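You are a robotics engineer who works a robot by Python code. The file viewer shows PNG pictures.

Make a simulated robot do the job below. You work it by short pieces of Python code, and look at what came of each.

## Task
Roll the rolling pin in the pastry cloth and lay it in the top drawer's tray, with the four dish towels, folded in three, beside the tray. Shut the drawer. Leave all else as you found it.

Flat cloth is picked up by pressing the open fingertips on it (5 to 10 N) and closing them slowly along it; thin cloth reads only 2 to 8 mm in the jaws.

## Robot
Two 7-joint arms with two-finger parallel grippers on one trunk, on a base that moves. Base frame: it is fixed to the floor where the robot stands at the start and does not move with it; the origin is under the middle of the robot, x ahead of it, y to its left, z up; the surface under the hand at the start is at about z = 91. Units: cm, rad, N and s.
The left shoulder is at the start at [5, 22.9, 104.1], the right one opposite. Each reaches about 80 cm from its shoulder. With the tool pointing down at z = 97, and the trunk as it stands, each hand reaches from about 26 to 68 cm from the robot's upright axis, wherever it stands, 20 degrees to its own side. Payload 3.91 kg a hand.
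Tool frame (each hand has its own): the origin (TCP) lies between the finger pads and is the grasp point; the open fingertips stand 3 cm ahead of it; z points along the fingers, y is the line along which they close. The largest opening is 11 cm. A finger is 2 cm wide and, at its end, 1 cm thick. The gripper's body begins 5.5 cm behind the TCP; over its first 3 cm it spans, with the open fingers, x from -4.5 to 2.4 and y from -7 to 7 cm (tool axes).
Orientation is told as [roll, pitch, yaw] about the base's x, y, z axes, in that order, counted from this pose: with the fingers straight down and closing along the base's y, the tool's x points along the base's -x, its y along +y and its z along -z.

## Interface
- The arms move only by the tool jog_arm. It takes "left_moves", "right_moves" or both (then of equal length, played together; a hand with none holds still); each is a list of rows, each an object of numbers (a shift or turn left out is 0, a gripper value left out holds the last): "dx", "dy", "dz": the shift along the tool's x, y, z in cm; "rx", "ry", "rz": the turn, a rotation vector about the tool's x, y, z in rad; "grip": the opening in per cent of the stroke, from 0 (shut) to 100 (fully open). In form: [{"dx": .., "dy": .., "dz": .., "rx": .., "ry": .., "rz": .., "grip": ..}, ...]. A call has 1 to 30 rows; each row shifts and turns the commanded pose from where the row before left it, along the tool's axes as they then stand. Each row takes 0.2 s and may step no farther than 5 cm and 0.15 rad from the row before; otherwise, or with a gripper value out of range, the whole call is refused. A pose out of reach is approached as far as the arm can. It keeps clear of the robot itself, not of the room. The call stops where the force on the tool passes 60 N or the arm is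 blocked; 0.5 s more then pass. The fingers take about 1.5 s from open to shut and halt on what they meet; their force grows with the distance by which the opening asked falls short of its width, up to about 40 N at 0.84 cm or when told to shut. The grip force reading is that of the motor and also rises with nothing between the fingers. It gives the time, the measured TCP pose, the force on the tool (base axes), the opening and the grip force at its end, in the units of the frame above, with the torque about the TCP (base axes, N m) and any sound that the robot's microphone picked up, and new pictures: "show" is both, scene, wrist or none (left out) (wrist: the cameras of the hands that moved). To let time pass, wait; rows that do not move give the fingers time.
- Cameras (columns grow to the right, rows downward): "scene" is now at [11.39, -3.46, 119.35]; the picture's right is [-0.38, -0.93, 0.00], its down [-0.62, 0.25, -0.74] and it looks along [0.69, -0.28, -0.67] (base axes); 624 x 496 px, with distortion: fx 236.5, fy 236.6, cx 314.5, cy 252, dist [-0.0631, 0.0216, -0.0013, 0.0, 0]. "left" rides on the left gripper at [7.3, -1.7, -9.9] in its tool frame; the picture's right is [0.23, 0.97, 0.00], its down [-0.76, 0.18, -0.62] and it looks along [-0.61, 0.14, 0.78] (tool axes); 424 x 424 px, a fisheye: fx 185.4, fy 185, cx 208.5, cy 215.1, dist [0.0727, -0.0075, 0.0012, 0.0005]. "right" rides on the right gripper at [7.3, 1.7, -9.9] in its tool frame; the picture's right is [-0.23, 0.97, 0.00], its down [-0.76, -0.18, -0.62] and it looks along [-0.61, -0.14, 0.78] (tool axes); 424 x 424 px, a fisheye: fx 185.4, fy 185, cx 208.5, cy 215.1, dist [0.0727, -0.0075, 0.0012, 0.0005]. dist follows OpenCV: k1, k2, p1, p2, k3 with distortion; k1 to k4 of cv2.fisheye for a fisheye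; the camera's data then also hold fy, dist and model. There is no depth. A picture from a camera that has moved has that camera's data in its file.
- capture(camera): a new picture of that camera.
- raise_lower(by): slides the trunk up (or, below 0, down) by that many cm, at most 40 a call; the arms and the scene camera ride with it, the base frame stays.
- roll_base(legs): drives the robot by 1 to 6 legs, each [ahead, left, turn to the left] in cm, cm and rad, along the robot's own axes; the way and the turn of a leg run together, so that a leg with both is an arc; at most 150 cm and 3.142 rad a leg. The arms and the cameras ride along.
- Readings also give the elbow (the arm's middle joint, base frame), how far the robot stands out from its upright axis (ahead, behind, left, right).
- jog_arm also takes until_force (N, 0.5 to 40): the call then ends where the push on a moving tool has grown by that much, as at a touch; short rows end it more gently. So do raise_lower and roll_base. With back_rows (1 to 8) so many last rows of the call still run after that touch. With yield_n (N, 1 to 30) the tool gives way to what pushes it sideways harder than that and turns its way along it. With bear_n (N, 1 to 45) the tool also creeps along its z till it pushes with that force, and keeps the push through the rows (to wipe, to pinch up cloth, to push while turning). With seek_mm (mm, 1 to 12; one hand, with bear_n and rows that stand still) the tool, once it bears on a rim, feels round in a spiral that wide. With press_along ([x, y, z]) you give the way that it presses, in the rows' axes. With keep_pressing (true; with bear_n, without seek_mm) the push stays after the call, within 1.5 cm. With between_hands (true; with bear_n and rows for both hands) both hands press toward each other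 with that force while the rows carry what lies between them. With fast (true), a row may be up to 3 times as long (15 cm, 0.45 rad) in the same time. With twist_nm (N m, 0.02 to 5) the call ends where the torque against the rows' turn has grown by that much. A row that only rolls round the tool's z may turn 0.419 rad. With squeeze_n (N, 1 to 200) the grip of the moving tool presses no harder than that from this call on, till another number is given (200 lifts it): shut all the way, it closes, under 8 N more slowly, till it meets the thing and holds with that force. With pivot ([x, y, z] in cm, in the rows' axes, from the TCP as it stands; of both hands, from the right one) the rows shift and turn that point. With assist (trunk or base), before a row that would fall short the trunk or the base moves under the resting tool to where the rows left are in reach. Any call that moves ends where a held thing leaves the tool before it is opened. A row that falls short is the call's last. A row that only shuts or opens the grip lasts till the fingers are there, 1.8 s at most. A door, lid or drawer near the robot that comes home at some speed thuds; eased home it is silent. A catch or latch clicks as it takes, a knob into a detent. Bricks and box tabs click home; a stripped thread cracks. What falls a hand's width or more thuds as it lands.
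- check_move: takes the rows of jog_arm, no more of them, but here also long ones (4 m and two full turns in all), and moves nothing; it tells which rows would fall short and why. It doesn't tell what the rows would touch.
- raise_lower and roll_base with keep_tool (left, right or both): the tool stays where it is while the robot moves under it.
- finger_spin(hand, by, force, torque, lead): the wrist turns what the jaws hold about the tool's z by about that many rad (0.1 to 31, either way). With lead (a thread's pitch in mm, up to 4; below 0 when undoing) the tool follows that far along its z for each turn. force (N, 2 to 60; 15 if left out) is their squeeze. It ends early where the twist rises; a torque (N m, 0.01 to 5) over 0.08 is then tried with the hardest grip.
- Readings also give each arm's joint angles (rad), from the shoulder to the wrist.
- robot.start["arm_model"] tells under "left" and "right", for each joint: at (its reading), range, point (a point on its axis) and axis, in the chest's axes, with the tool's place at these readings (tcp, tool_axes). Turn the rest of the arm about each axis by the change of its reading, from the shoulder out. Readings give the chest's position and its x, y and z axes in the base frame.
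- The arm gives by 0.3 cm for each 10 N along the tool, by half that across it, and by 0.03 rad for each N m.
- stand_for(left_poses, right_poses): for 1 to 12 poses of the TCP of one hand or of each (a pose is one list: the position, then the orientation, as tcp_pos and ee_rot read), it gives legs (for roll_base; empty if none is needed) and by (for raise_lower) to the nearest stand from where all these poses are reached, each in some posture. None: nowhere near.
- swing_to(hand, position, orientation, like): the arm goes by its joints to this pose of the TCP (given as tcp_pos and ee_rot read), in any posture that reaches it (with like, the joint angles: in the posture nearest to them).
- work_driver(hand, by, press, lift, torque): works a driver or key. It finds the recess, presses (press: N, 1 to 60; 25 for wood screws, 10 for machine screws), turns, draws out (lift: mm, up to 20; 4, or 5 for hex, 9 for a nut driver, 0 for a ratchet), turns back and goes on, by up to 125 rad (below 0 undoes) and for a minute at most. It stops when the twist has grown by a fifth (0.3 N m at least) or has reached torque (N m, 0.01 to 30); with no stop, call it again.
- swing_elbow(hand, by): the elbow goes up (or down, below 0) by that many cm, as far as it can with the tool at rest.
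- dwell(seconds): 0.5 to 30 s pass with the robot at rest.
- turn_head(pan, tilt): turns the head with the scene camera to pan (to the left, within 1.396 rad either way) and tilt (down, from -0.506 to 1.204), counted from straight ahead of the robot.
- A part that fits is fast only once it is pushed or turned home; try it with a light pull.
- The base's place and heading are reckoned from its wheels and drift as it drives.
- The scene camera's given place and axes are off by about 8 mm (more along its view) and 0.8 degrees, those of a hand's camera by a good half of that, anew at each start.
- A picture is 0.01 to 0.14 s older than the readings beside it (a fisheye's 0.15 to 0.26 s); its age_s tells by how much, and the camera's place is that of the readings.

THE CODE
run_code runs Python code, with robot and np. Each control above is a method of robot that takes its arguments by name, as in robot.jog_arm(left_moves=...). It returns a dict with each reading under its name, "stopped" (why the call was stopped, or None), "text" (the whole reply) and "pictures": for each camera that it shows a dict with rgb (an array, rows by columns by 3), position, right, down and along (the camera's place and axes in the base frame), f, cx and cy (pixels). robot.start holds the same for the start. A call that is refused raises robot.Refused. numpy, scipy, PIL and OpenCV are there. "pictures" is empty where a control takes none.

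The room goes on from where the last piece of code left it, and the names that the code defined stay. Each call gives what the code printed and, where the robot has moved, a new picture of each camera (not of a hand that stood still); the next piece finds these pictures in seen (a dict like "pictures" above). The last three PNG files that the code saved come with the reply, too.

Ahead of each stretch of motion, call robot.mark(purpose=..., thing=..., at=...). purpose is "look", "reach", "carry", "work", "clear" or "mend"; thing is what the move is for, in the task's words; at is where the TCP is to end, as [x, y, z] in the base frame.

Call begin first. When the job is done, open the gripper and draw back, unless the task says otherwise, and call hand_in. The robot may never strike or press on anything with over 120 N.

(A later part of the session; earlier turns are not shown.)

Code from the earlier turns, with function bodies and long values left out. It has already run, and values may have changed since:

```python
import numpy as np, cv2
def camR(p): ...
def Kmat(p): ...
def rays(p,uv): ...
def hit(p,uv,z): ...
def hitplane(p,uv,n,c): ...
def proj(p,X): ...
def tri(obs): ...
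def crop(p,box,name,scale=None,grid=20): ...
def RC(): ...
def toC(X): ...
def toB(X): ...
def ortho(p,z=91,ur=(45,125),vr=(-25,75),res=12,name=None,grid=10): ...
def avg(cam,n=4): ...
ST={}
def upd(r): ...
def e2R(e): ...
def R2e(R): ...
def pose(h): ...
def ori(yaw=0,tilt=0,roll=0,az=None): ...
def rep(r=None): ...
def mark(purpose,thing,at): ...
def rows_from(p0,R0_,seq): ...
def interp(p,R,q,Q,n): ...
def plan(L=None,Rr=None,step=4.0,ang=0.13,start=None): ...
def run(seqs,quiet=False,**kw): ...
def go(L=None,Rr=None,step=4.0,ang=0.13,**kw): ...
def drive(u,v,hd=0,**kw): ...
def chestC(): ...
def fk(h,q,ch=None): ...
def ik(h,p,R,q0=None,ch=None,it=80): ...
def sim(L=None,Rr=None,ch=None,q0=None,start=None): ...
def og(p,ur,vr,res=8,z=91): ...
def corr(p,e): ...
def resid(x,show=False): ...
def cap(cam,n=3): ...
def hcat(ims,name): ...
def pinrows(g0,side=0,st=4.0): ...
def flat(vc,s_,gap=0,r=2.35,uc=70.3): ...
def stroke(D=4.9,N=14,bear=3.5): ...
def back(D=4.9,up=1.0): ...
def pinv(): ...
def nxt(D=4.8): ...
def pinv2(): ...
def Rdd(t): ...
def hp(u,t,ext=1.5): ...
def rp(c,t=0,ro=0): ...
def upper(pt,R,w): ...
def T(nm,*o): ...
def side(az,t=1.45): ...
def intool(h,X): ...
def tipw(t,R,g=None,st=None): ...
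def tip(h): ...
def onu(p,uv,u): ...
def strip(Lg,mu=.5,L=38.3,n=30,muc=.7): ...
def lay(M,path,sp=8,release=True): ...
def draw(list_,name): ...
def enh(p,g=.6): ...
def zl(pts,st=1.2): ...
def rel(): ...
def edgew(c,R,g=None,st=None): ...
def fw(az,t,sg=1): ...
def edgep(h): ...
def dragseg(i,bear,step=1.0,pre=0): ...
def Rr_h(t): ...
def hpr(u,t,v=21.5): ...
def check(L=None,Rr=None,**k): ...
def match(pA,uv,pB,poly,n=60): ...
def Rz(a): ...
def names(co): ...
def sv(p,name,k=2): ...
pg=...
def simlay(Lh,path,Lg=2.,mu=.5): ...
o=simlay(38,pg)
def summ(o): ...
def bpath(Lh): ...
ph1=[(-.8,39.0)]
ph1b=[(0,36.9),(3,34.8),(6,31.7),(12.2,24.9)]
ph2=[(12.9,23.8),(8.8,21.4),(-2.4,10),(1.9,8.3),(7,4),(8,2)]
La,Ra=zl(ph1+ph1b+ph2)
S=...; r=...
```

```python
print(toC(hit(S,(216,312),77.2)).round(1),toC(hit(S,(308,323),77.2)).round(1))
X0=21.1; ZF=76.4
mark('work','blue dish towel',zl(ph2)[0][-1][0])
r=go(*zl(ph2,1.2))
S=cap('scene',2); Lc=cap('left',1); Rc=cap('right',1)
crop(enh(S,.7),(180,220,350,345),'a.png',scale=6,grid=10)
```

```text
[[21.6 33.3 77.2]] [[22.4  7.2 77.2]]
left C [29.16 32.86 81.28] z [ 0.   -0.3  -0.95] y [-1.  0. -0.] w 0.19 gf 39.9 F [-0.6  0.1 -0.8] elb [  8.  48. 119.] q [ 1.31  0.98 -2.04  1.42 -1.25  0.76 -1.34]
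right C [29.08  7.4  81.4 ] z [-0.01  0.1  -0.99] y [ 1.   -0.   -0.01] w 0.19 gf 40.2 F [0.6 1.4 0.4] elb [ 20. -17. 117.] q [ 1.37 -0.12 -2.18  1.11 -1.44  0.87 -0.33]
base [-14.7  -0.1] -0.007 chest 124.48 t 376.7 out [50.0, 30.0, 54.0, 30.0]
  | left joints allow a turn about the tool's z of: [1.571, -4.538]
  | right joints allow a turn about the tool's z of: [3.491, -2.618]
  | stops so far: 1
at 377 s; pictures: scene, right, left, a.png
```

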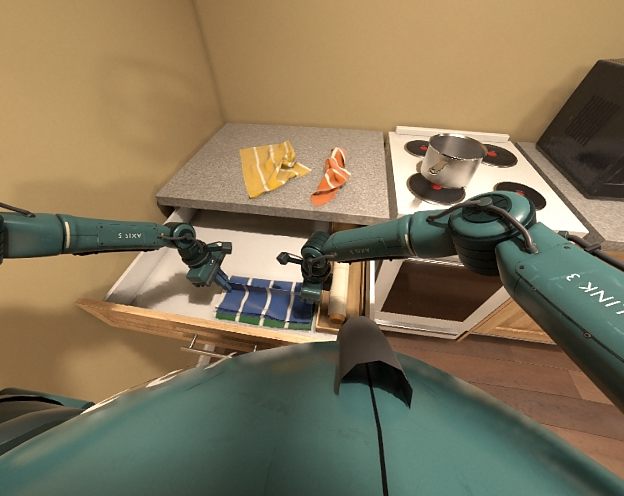

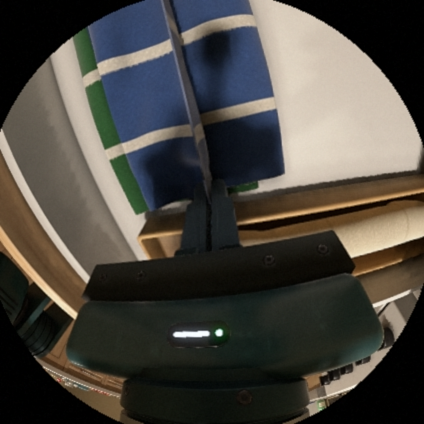

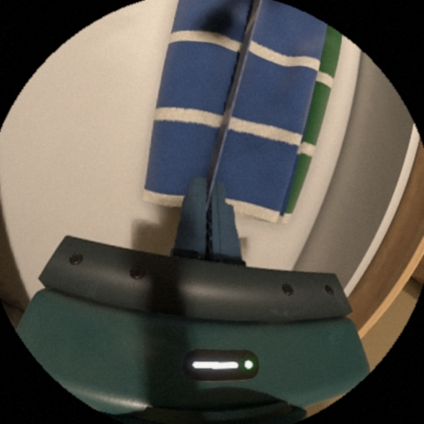

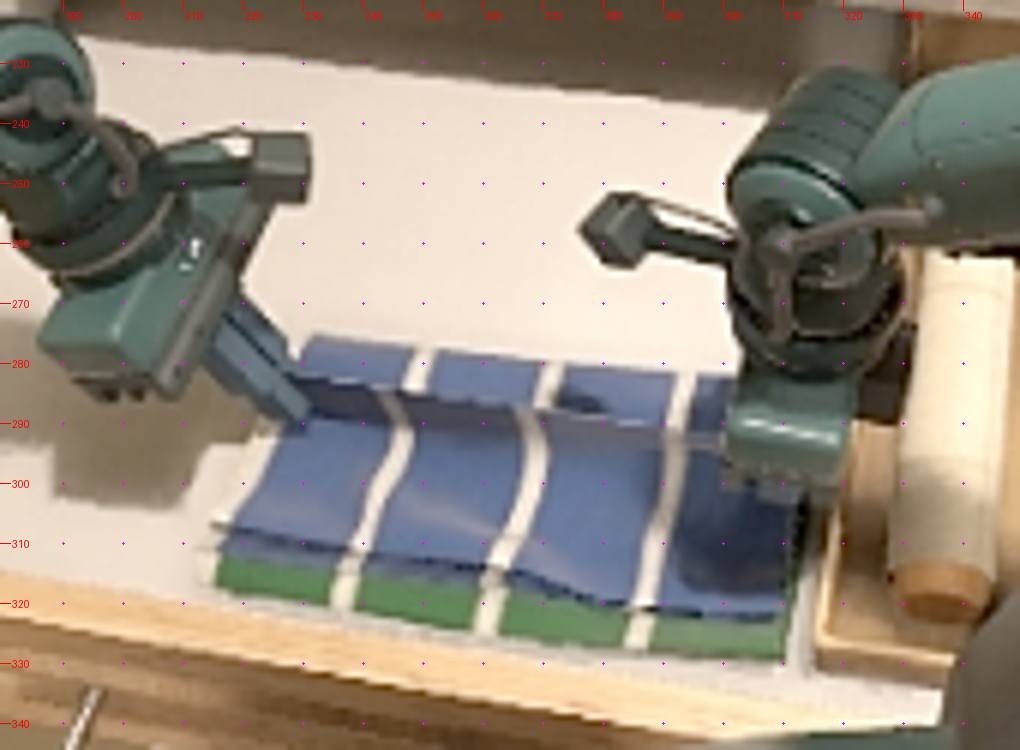

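```python
def rel(sg=1,sw=5.0,up=14):
    tl,tr=tip('left'),tip('right'); Rl_,Rr2=pose('left')[1],pose('right')[1]
    offs=[([1.3*sg,0,0],26,.45),([sw*sg,0,.4],None,.7),([(sw+.3)*sg,0,4],None,2),([(sw-1)*sg,0,up],None,4)]
    return go([tipw(tl+o,Rl_,g,s_) for o,g,s_ in offs],[tipw(tr+o,Rr2,g,s_) for o,g,s_ in offs])
mark('clear','blue dish towel',pose('left')[0]+[4,0,18])
r=rel(1,5.0,18)
S=cap('scene',3); Lc=cap('left',2); Rc=cap('right',2)
crop(enh(S,.8),(180,240,350,345),'a.png',scale=6,grid=10); crop(enh(S,.9),(220,130,370,220),'b.png',scale=7,grid=10)
```

```text
left C [33.23 32.94 99.31] z [ 0.01 -0.3  -0.96] y [-1.    0.   -0.01] w 2.89 gf 0.0 F [-0.4  1.6 -1.1] elb [  6.  49. 126.] q [ 1.7   1.08 -1.97  1.56 -1.22  1.16 -1.22]
right C [33.01  7.38 99.4 ] z [ 0.    0.1  -0.99] y [ 1. -0. -0.] w 2.89 gf 0.0 F [ 0.4 -0.4  0.2] elb [ 21. -21. 128.] q [ 1.69 -0.02 -1.96  1.25 -1.28  1.14 -0.38]
base [-14.7  -0.1] -0.007 chest 124.68 t 380.2 out [54.0, 30.0, 56.0, 30.0]
  | left joints allow a turn about the tool's z of: [1.745, -4.363]
  | right joints allow a turn about the tool's z of: [3.665, -2.618]
  | stops so far: 1
at 380 s; pictures: scene, right, left, a.png, b.png
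```

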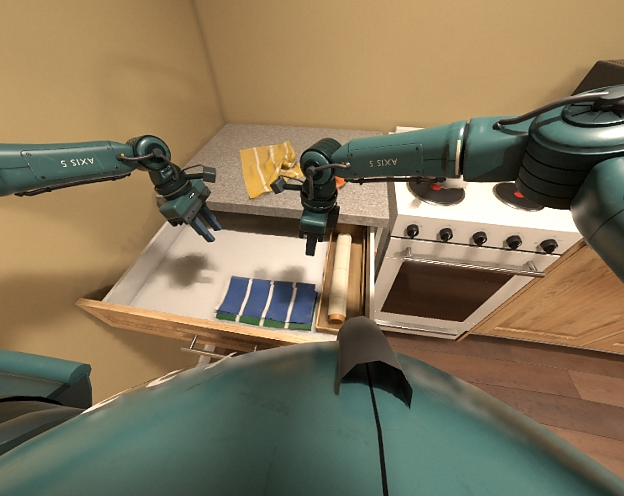

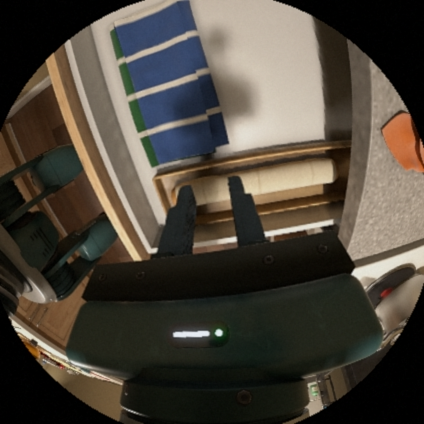

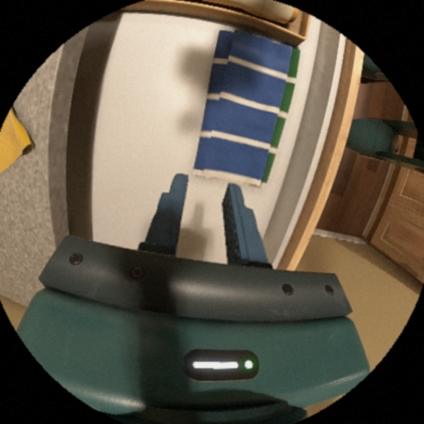

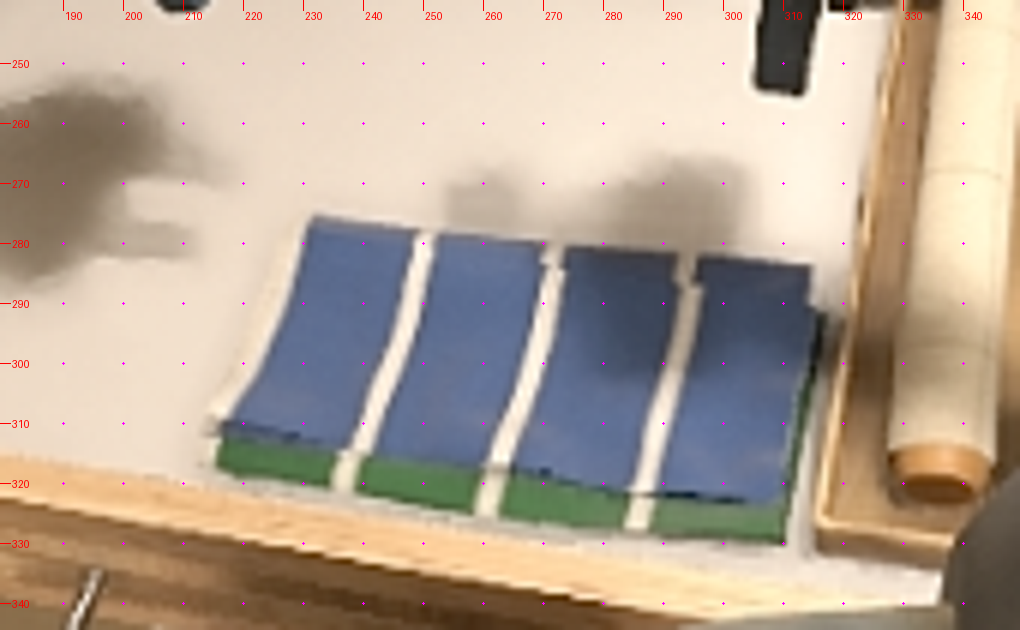

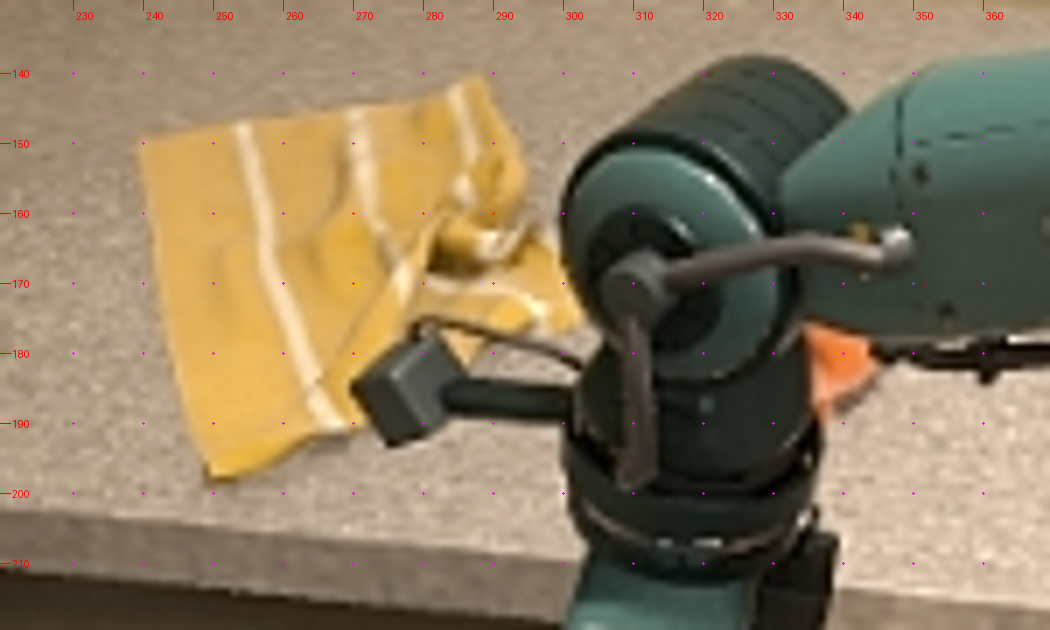

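```python
for nm,uv in [('blue far-left',(230,275.5)),('blue far-right',(314.5,284))]: print(nm,toC(hit(S,uv,77.3)).round(1))
print('yellow',toC(hit(S,(249.5,198),91.3)).round(1),'edge',toC(hit(S,(250,205.5),91.1)).round(1),toC(hit(S,(290,208.5),91.1)).round(1))
mark('reach','yellow dish towel',[52,31,98])
r=drive(-6.5,1)
```

```text
blue far-left [[34.2 34.1 77.3]]
blue far-right [[35.   7.3 77.3]]
yellow [[55.6 31.8 91.3]] edge [[52.1 30.4 91.1]] [[52.4 17.5 91.1]]
left C [41.28 34.4  99.26] z [ 0.01 -0.3  -0.96] y [-1. -0. -0.] w 2.89 gf 0.1 F [-0.6  1.6 -0.8] elb [ 14.  51. 126.] q [ 1.7   1.08 -1.97  1.56 -1.22  1.16 -1.22]
right C [41.17  8.88 99.39] z [-0.    0.1  -0.99] y [1.   0.01 0.  ] w 2.89 gf 0.0 F [ 0.5 -0.2  0.3] elb [ 29. -19. 128.] q [ 1.69 -0.02 -1.96  1.26 -1.28  1.14 -0.37]
base [-6.7  1. ] 0.005 chest 124.67 t 381.6 out [54.0, 30.0, 56.0, 30.0]
  | stops so far: 1
at 382 s; pictures: scene, right, left
```

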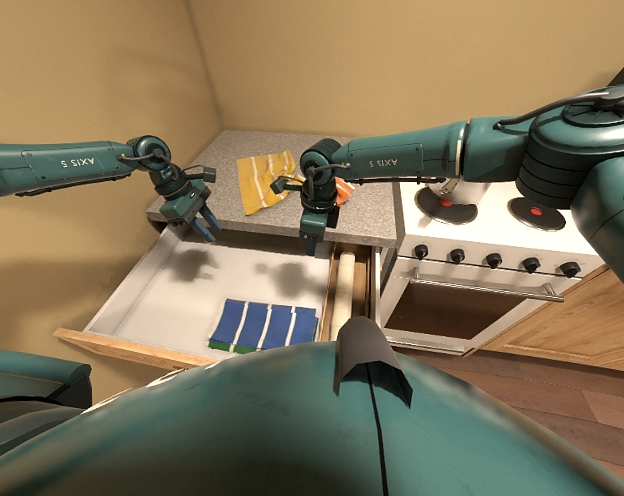

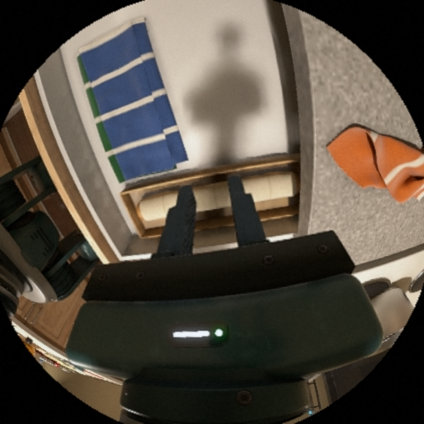

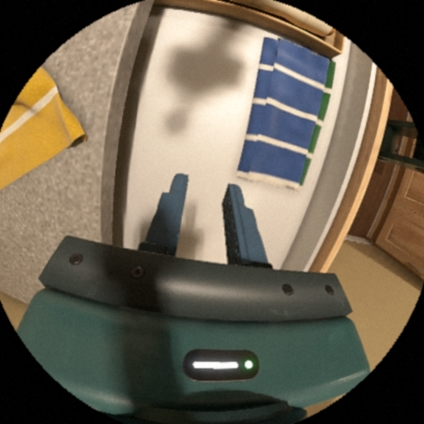

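```python
S=cap('scene',3); Lc=cap('left',3); Rc=cap('right',3)
crop(enh(Lc,.8),(0,60,140,210),'a.png',scale=7,grid=10); crop(S,(225,170,305,235),'b.png',scale=10,grid=10); crop(enh(Rc,.8),(280,100,424,230),'c.png',scale=7,grid=10)
```

```text
at 382 s; pictures: a.png, b.png, c.png
```

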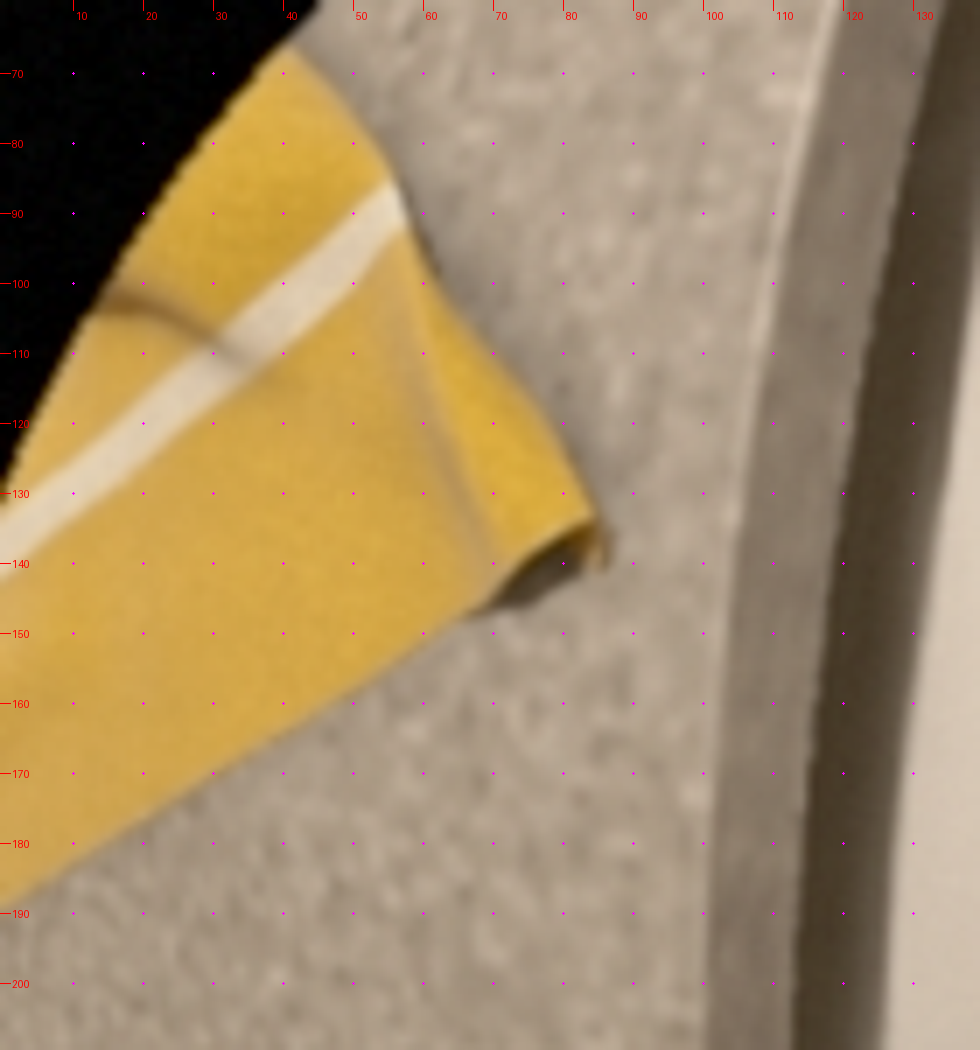

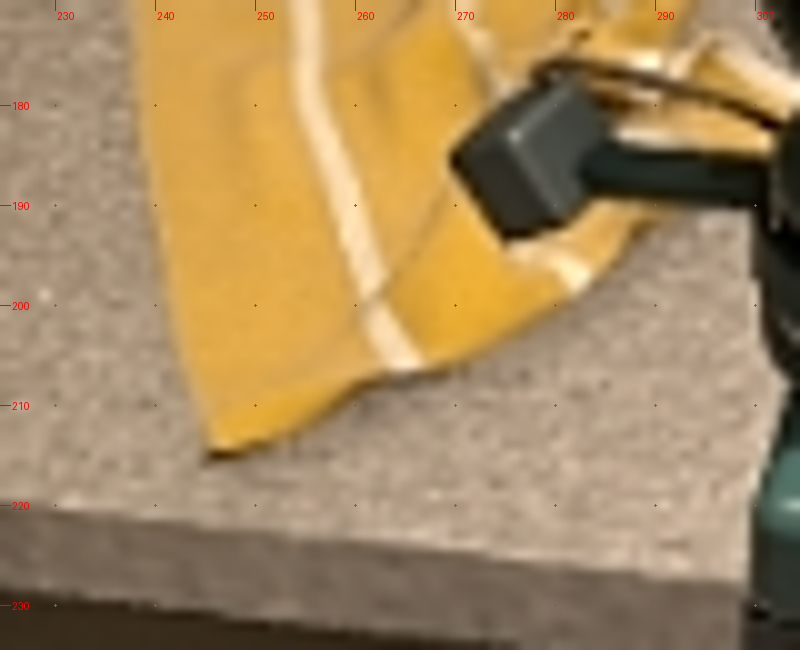

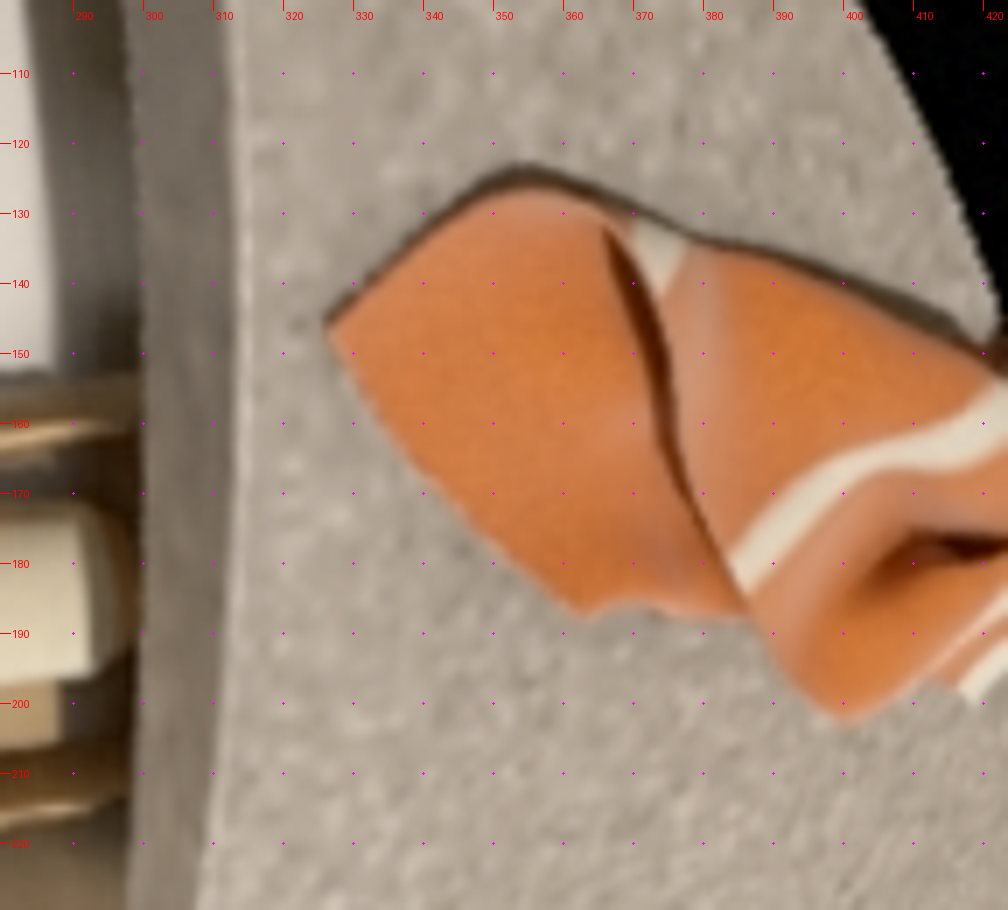

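```python
for nm,uv in [('tip',(86,141)),('arch foot',(68,147)),('long',(30,170)),('long',(2,188)),('short',(75,117)),('stripe',(57,88)),('edge',(110,95)),('edge',(104,140)),('edge',(100.5,200))]:
    print(nm,toC(hit(Lc,uv,91.2)).round(1))
T('arch top',(Lc,(84,134)),(S,(245.5,213.5)))
for nm,uv in [('tip',(245,215.5)),('long',(240,190)),('stripe',(264.5,206.5)),('edge',(245,221.7)),('edge',(290,227))]:
    print('S',nm,toC(hit(S,uv,91.2)).round(1))
for nm,uv in [('tip',(326,146)),('short',(350,127)),('long',(340,168)),('long',(362,187)),('fold',(366,132)),('fold',(375,165)),('edge',(313,120)),('edge',(314,150)),('edge',(310,210))]:
    print('R orange',nm,toC(hit(Rc,uv,91.2)).round(1))
```

```text
tip [[54.7 32.1 91.2]]
arch foot [[57.1 33.  91.2]]
long [[63.4 36.4 91.2]]
long [[70.  39.7 91.2]]
short [[56.5 29.6 91.2]]
stripe [[59.7 26.4 91.2]]
edge [[52.6 27.  91.2]]
edge [[52.5 31.8 91.2]]
edge [[52.4 38.6 91.2]]
arch top [54.4 31.2 92.6] [0.23 0.23] dist to tip 45.4
S tip [[55.3 31.9 91.2]]
S long [[67.6 38.2 91.2]]
S stripe [[60.2 27.3 91.2]]
S edge [[52.6 30.9 91.2]]
S edge [[52.4 17.3 91.2]]
R orange tip [[54.3  9.9 91.2]]
R orange short [[57.5 11.8 91.2]]
R orange long [[56.4  6.9 91.2]]
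R orange long [[60.5  3.7 91.2]]
R orange fold [[60.  11.1 91.2]]
R orange fold [[62.3  6.7 91.2]]
R orange edge [[52.7 12.9 91.2]]
R orange edge [[52.7  9.6 91.2]]
R orange edge [[52.6  1.6 91.2]]
at 382 s; pictures: none, as the robot has not moved
```

```python
EDGE=52.55
Rg=ori(np.pi/2+.2,tilt=.8,az=.2); wg=8.25
pt=np.array([57.7,31.9,92.1])
Lw=[(upper([54,31.5,99.5],Rg,wg),Rg,75),(upper([57.3,31.8,95],Rg,wg),Rg,75,2),(upper(pt,Rg,wg),Rg,75,1.2)]
Rwait=([36,1,104],side(1.0,1.4),44)
Rw=[([38,3,103],ori(-1.9,tilt=.9,az=1.1),44),Rwait,Rwait]
sim(Lw,Rw); r=check(Lw,Rw)
```

```text
l [49. 31. 99.] err 0.0 0.00 q [ 1.63  0.94 -2.07  1.86 -2.59  0.96  0.05] elb [ 18.  48. 125.] wr [ 36.  28. 112.] maxv 51
l [52. 31. 94.] err 0.0 0.00 q [ 1.53  0.83 -2.08  1.65 -2.63  0.84  0.08] elb [ 20.  46. 123.] wr [ 39.  28. 107.] maxv 46
l [53. 31. 91.] err 0.0 0.00 q [ 1.46  0.79 -2.08  1.57 -2.69  0.8   0.13] elb [ 21.  45. 121.] wr [ 39.  28. 104.] maxv 45
r [ 38.   3. 103.] err 0.0 0.00 q [ 1.59  0.62 -1.93  2.02 -2.32  0.45  0.62] elb [ 25. -38. 124.] wr [ 31. -10. 115.] maxv -26
r [ 36.   1. 104.] err 0.0 0.00 q [ 0.58  0.76 -1.09  2.13 -2.81  0.32  0.54] elb [ 13. -42. 105.] wr [ 26. -15. 107.] maxv -42
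r [ 36.   1. 104.] err 0.0 0.00 q [ 0.58  0.76 -1.09  2.13 -2.81  0.32  0.54] elb [ 13. -42. 105.] wr [ 26. -15. 107.] maxv -42
every row is in reach
at 382 s; pictures: scene
```

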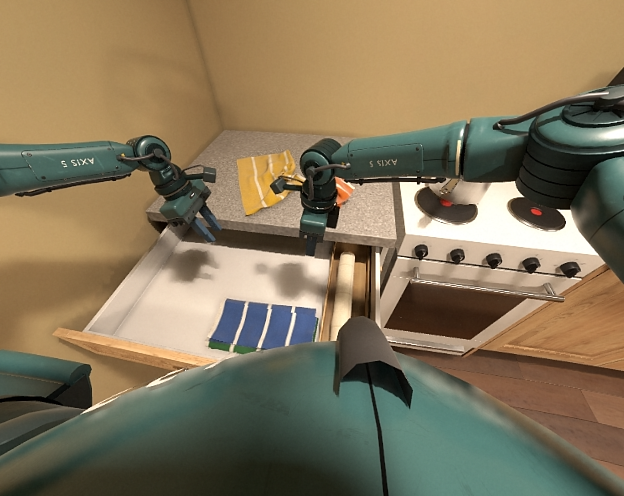

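```python
Rwait=([40,1,104],side(1.5,1.4),44)
Rw=[([40.5,3,102],side(1.55,.8),44),Rwait,Rwait]
sim(None,Rw)
mark('reach','yellow dish towel corner',Lw[-1][0])
r=go(Lw,Rw,ang=.12)
Lc=cap('left',2); Rc=cap('right',2)
crop(enh(Lc,.8),(90,100,290,270),'a.png',scale=5,grid=20)
print(toB(pt),proj(Lc,toB(pt)))
```

```text
r [ 40.   3. 102.] err 0.0 0.00 q [ 1.48  0.56 -1.74  1.67 -1.18  0.67 -0.7 ] elb [ 26. -36. 122.] wr [ 40. -11. 115.] maxv -29
r [ 40.   1. 104.] err 0.0 0.00 q [ 0.91  0.7  -1.23  1.67 -0.71  0.6  -1.42] elb [ 19. -40. 110.] wr [ 39. -18. 107.] maxv -39
r [ 40.   1. 104.] err 0.0 0.00 q [ 0.91  0.7  -1.23  1.67 -0.71  0.6  -1.42] elb [ 19. -40. 110.] wr [ 39. -18. 107.] maxv -40
left C [52.75 30.89 91.27] z [ 0.7   0.14 -0.7 ] y [-0.68 -0.14 -0.72] w 8.25 gf 0.0 F [0.4 2.1 3.5] elb [ 21.  45. 121.] q [ 1.43  0.8  -2.04  1.57 -2.7   0.81  0.11]
right C [ 40.     0.94 103.97] z [ 0.07  0.98 -0.17] y [ 1.   -0.07 -0.  ] w 4.79 gf 0.1 F [ 0.3 -0.3  0.4] elb [ 19. -40. 110.] q [ 0.88  0.69 -1.19  1.67 -0.75  0.62 -1.41]
base [-6.7  1. ] 0.005 chest 124.85 t 385.6 out [65.0, 30.0, 51.0, 48.0]
  | left joints allow a turn about the tool's z of: [3.491, -3.665]
  | right joints allow a turn about the tool's z of: [5.76, -1.92]
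  | stops so far: 1
[65.66986579  5.86248472 92.1       ] [[153.75023074 174.04830967]]
at 386 s; pictures: scene, right, left, a.png
```

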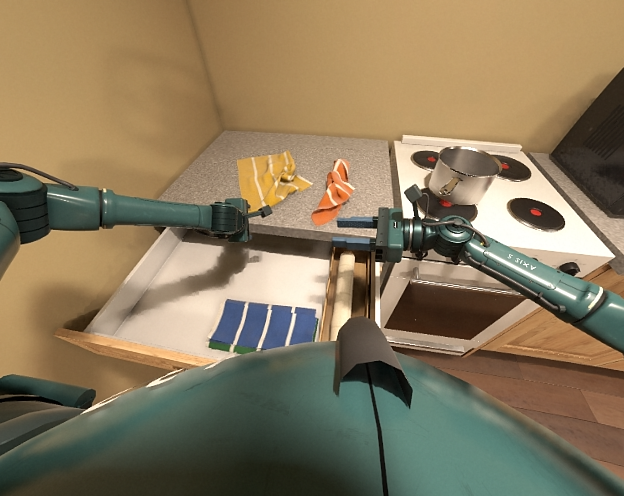

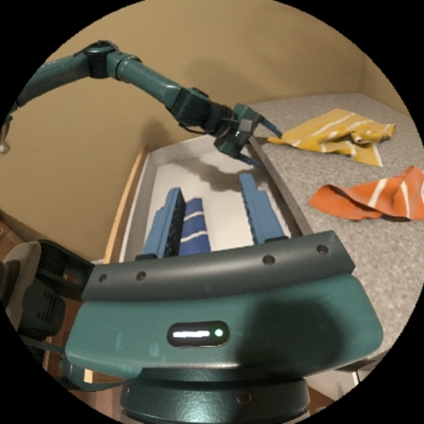

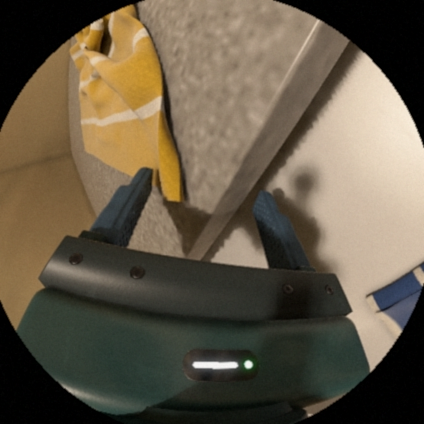

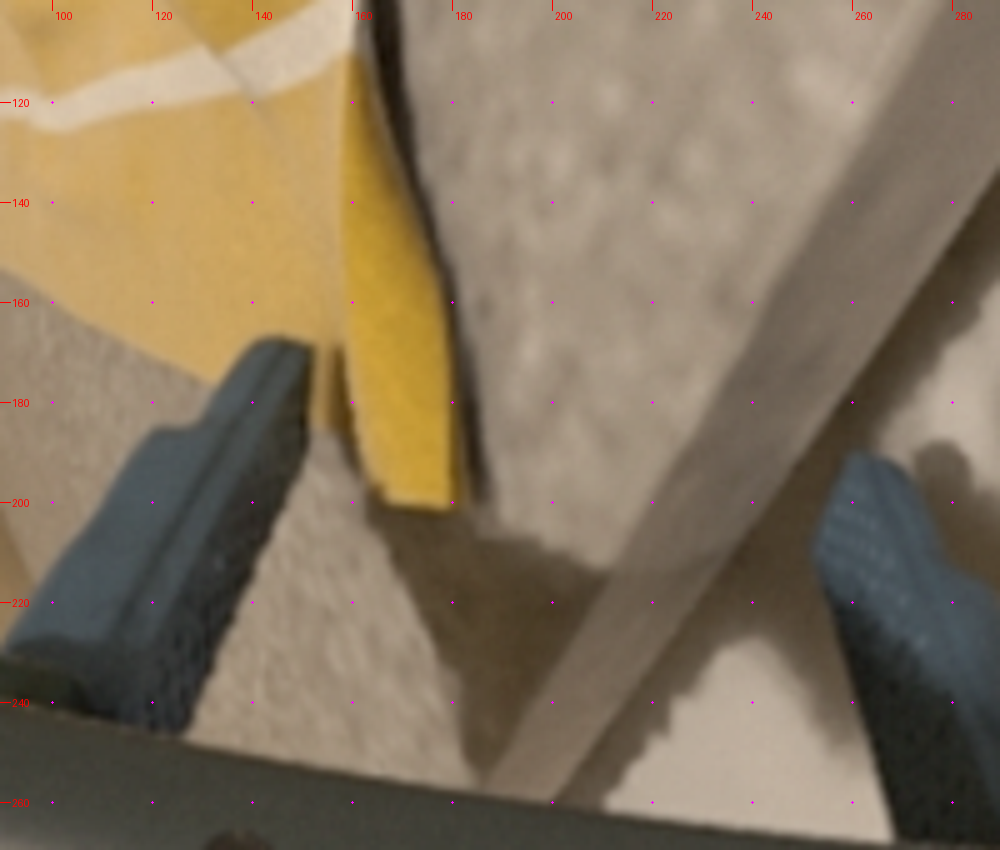

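```python
def upperpt(h='left'):
    p,Rm=pose(h); return p+3*Rm[:,2]-ST[h+'_gripper_width']/2*Rm[:,1]
def drag(du,F0z,nst=8,dv=0):
    Rm=pose('left')[1]; n=int(np.ceil(abs(du)/.55)); d=Rm.T@np.array([du,dv,0])/n
    rows=[{} for _ in range(nst)]+[dict(dx=float(d[0]),dy=float(d[1]),dz=float(d[2])) for _ in range(n)]
    rows=[dict(r_,dx=r_.get('dx',0.)) for r_ in rows]
    r=robot.jog_arm(left_moves=rows,bear_n=float(F0z+4.5),press_along=[float(x) for x in Rm.T@[0,0,-1]])
    upd(r); rep(r); print('upper',upperpt().round(2)); return r
print(upperpt())
mark('work','yellow dish towel corner',pose('left')[0]+[-4.5,0,-.8])
r=drag(EDGE+.6-upperpt()[0],3.5)
Lc=cap('left',2); Rc=cap('right',2)
crop(enh(Lc,.8),(90,100,290,270),'a.png',scale=5,grid=20); crop(enh(Rc,.8),(210,90,330,190),'b.png',scale=7,grid=20)
```

```text
[57.67123187 31.88637678 92.14399536]
left C [48.38 30.88 90.33] z [ 0.71  0.14 -0.69] y [-0.67 -0.14 -0.72] w 8.28 gf 1.7 F [2.1 2.1 8.3] elb [ 19.  47. 120.] q [ 1.38  0.89 -2.03  1.74 -2.83  0.89  0.19]
right C [ 39.98   0.92 104.  ] z [ 0.07  0.98 -0.17] y [ 1.   -0.07 -0.  ] w 4.79 gf 0.1 F [ 0.3 -0.1  0.5] elb [ 19. -40. 110.] q [ 0.88  0.69 -1.19  1.67 -0.75  0.62 -1.41]
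base [-6.7  1. ] 0.005 chest 124.85 t 389.4 out [61.0, 30.0, 53.0, 48.0]
  | left joints allow a turn about the tool's z of: [3.491, -3.316]
  | stops so far: 1
upper [53.3  31.88 91.27]
at 389 s; pictures: scene, left, a.png, b.png
```

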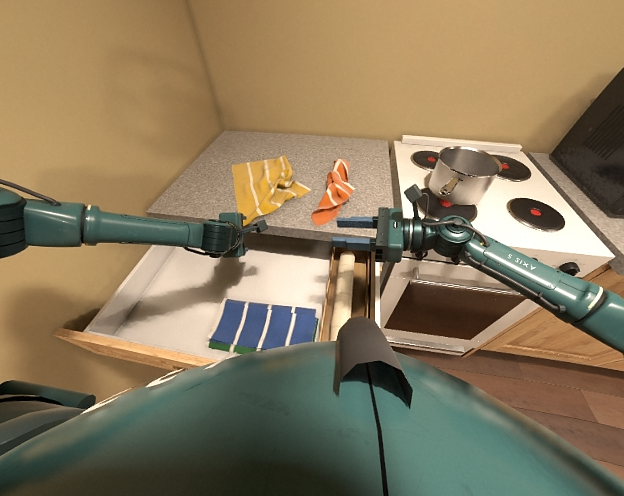

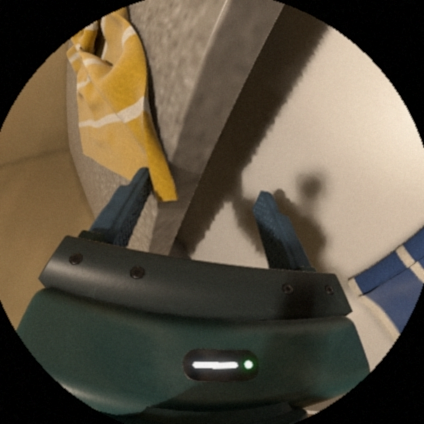

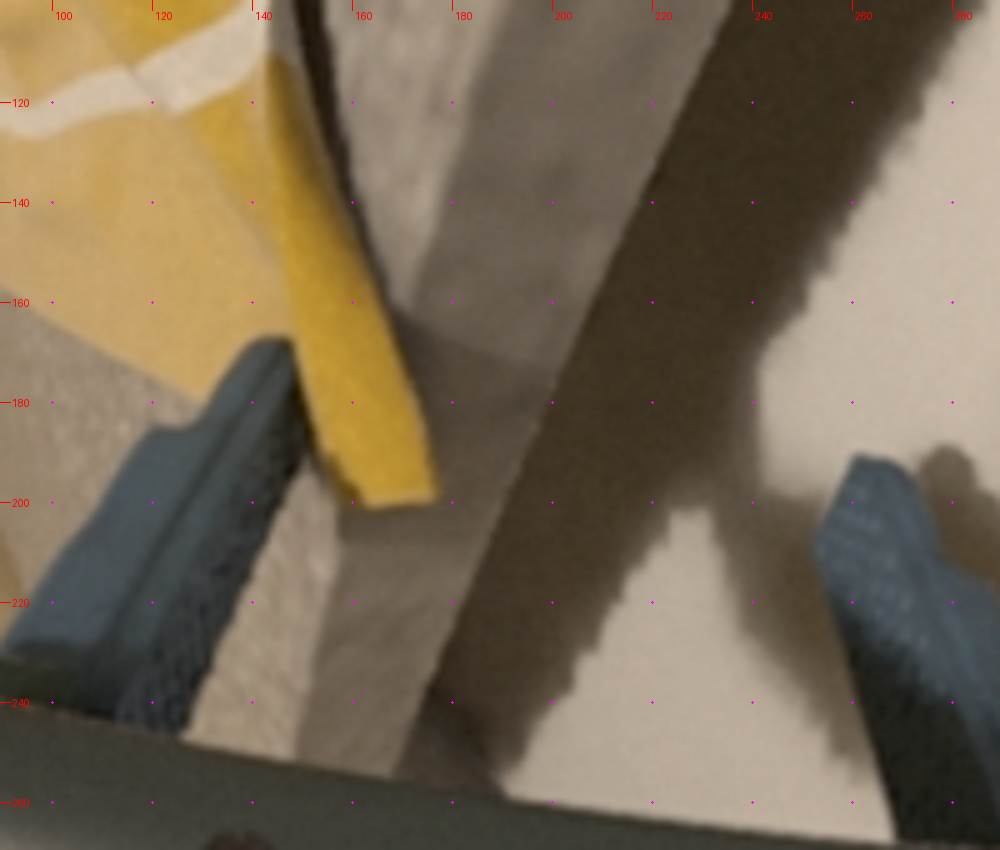

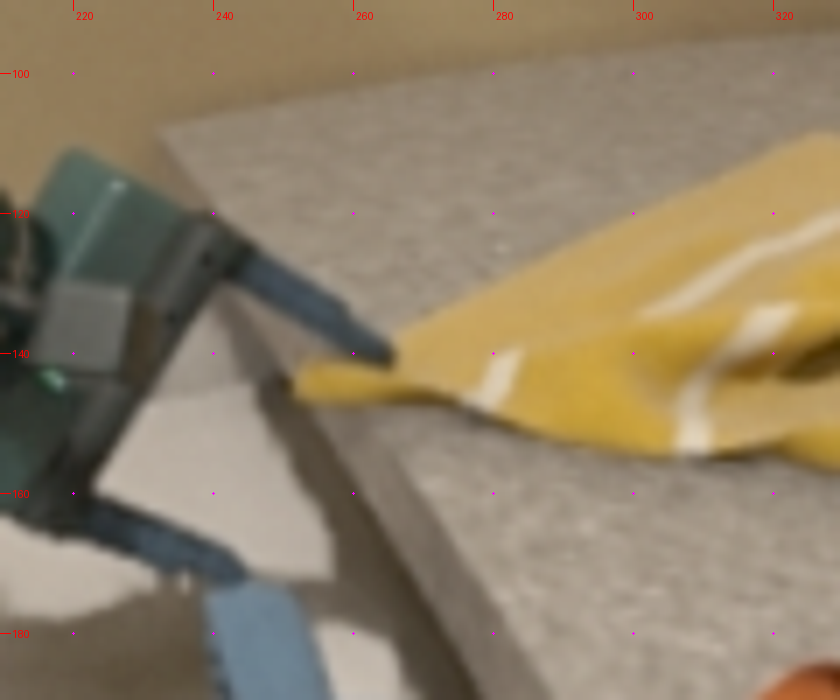

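```python
tipA=upperpt()
for uv in [(183,125),(170,165),(156,215),(149,250)]: print('edge',toC(hit(Lc,uv,91.1)).round(2))
T('corner',(Lc,(177,200)),(Rc,(251.5,146)))
T('arch',(Lc,(162,201)),(Rc,(254,141.5)))
T('finger',(Lc,(149,168)),(Rc,(265.5,142)))
```

```text
edge [[51.82 26.99 91.1 ]]
edge [[51.89 29.97 91.1 ]]
edge [[51.98 35.37 91.1 ]]
edge [[51.84 41.36 91.1 ]]
corner [50.9 32.7 90.3] [0.02 0.02] dist to tip 2.7
arch [51.9 33.5 90.9] [0. 0.] dist to tip 2.2
finger [54.4 32.1 91. ] [0.04 0.04] dist to tip 1.1
at 389 s; pictures: none, as the robot has not moved
```

```python
def pinch(ut,v,Rg,w0,z=91.8,pre=[]):
    W=pre+[(upper([ut+.25,v,z],Rg,w0),Rg,None,.5),(upper([ut,v,z],Rg,w0),Rg,None,.5)]
    n=int(np.ceil(w0/1.0))
    for w in np.linspace(w0,0.0,n+1)[1:]:
        W.append((upper([ut,v,z],Rg,max(w,.2)),Rg,float(100*w/11),1.5))
    return go(W,None)
up_=upperpt()
mark('reach','yellow dish towel corner',upper([52.3,31.9,91.8],Rg,.2))
r=pinch(52.3,31.9,Rg,8.25,pre=[(upper([52.6,31.9,91.15],Rg,8.25),Rg,None,.4)])
Lc=cap('left',2); Rc=cap('right',2)
crop(enh(Lc,.8),(110,100,290,270),'a.png',scale=5,grid=20); crop(enh(Rc,.8),(210,90,330,190),'b.png',scale=7,grid=20)
```

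```text
left C [50.08 31.47 93.61] z [ 0.7   0.15 -0.7 ] y [-0.69 -0.14 -0.71] w 0.3 gf 13.5 F [0.7 2.1 4.8] elb [ 19.  47. 122.] q [ 1.46  0.91 -2.01  1.73 -2.69  0.89  0.07]
right C [ 39.99   0.93 103.99] z [ 0.07  0.98 -0.17] y [ 1.   -0.07 -0.  ] w 4.79 gf 0.0 F [ 0.3 -0.1  0.4] elb [ 19. -40. 110.] q [ 0.88  0.69 -1.19  1.67 -0.75  0.62 -1.41]
base [-6.7  1. ] 0.005 chest 124.85 t 392.9 out [60.0, 30.0, 53.0, 48.0]
  | left joints allow a turn about the tool's z of: [3.491, -3.665]
  | stops so far: 1
at 393 s; pictures: scene, left, a.png, b.png
```

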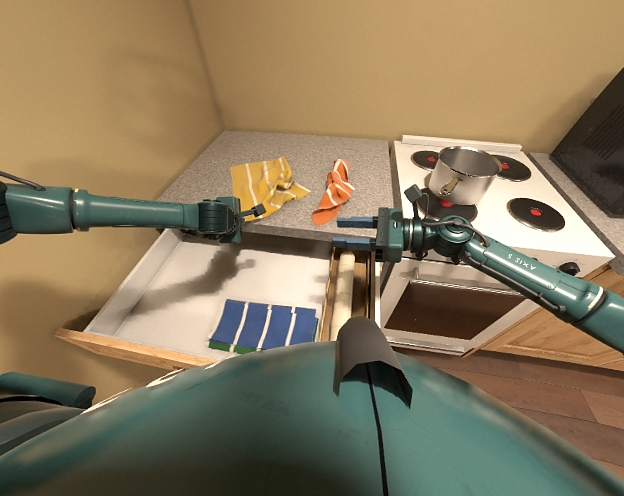

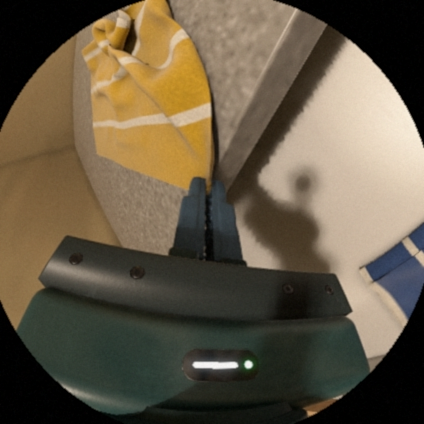

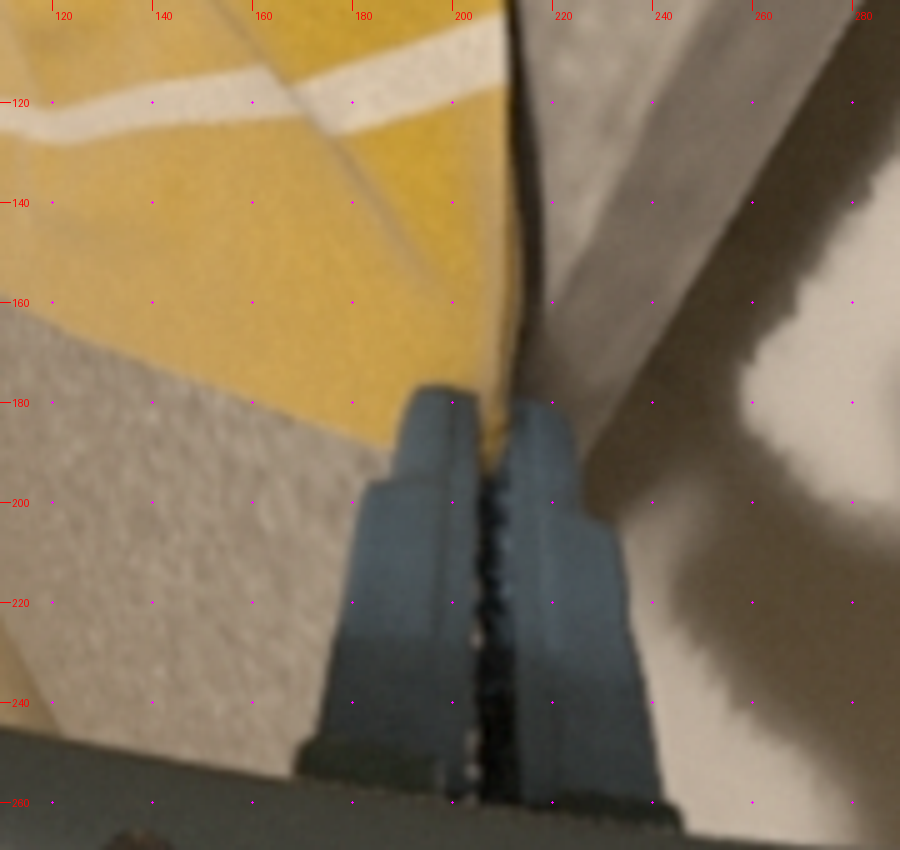

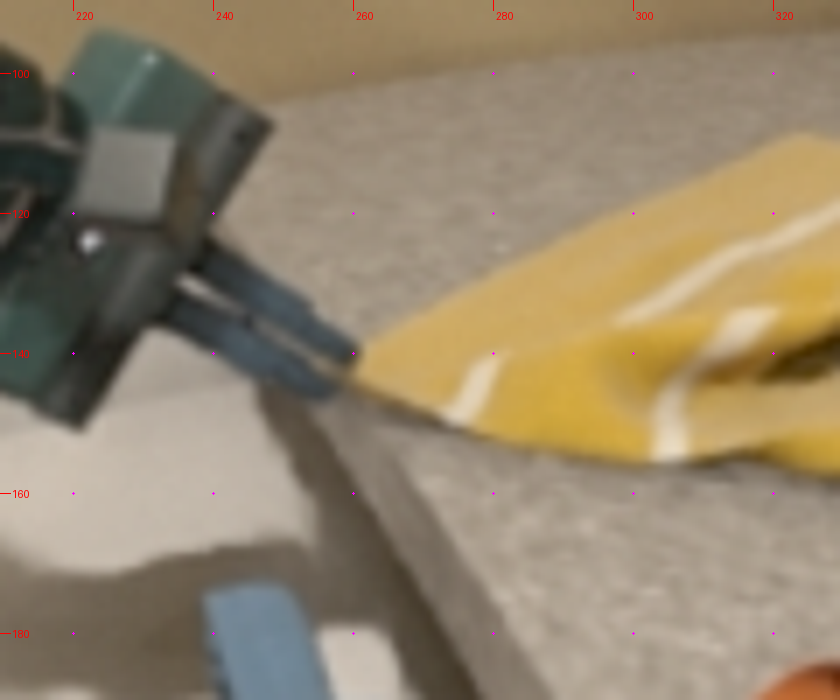

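```python
Rh=ori(np.pi/2+.2,tilt=.55,az=.5)
Lw=[tipw([51.8,31.9,93.5],Rg,0,.8),tipw([53,31,106],Rg,0,3),tipw([51,28,121],Rh,0,3),tipw([46,24,129],Rh,0,2),tipw([43,23,129],Rh,0,1)]
sim(Lw,None); r=check(Lw,None)
if 'every row' in r['text']:
    mark('carry','yellow dish towel',Lw[-1][0])
    r=go(Lw,None)
    r=robot.dwell(seconds=3)
    tipA=tip('left')
    S=cap('scene',2); Lc=cap('left',2); Rc=cap('right',2)
    crop(enh(S,.8),(150,40,330,290),'a.png',scale=4,grid=20); crop(enh(Rc,.7),(130,0,370,240),'b.png',scale=4,grid=20); crop(enh(Lc,.7),(110,80,330,260),'c.png',scale=4,grid=20)
```

```text
l [50. 31. 96.] err 0.0 0.00 q [ 1.5   0.94 -2.    1.78 -2.66  0.91  0.04] elb [ 18.  48. 123.] wr [ 36.  29. 109.] maxv 48
l [ 51.  31. 108.] err 0.0 0.00 q [ 1.77  0.97 -1.94  1.87 -2.33  1.05 -0.2 ] elb [ 17.  49. 128.] wr [ 38.  28. 121.] maxv 49
l [ 50.  27. 124.] err 0.0 0.00 q [ 2.08  0.73 -1.82  1.61 -1.73  1.53 -0.54] elb [ 20.  43. 136.] wr [ 41.  22. 140.] maxv 47
l [ 45.  23. 132.] err 0.0 0.00 q [ 2.24  0.67 -1.73  1.65 -1.58  1.71 -0.48] elb [ 19.  42. 140.] wr [ 36.  18. 148.] maxv 42
l [ 42.  22. 132.] err 0.0 0.00 q [ 2.27  0.69 -1.71  1.76 -1.55  1.75 -0.4 ] elb [ 18.  42. 141.] wr [ 33.  17. 148.] maxv 42
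every row is in reach
left C [ 41.65  22.18 131.53] z [ 0.45  0.25 -0.86] y [-0.86 -0.13 -0.49] w 0.27 gf 11.8 F [0.3 0.7 2.4] elb [ 18.  42. 140.] q [ 2.26  0.68 -1.69  1.74 -1.54  1.77 -0.41]
right C [ 40.02   0.97 104.  ] z [ 0.07  0.98 -0.17] y [ 1.   -0.07 -0.  ] w 4.79 gf 0.1 F [ 0.3 -0.2  0.6] elb [ 19. -40. 109.] q [ 0.9   0.7  -1.2   1.68 -0.74  0.61 -1.39]
base [-6.7  1. ] 0.005 chest 124.09 t 398.7 out [52.0, 30.0, 47.0, 48.0]
  | left joints allow a turn about the tool's z of: [2.443, -3.316]
  | stops so far: 1
at 402 s; pictures: scene, left, a.png, b.png, c.png
```

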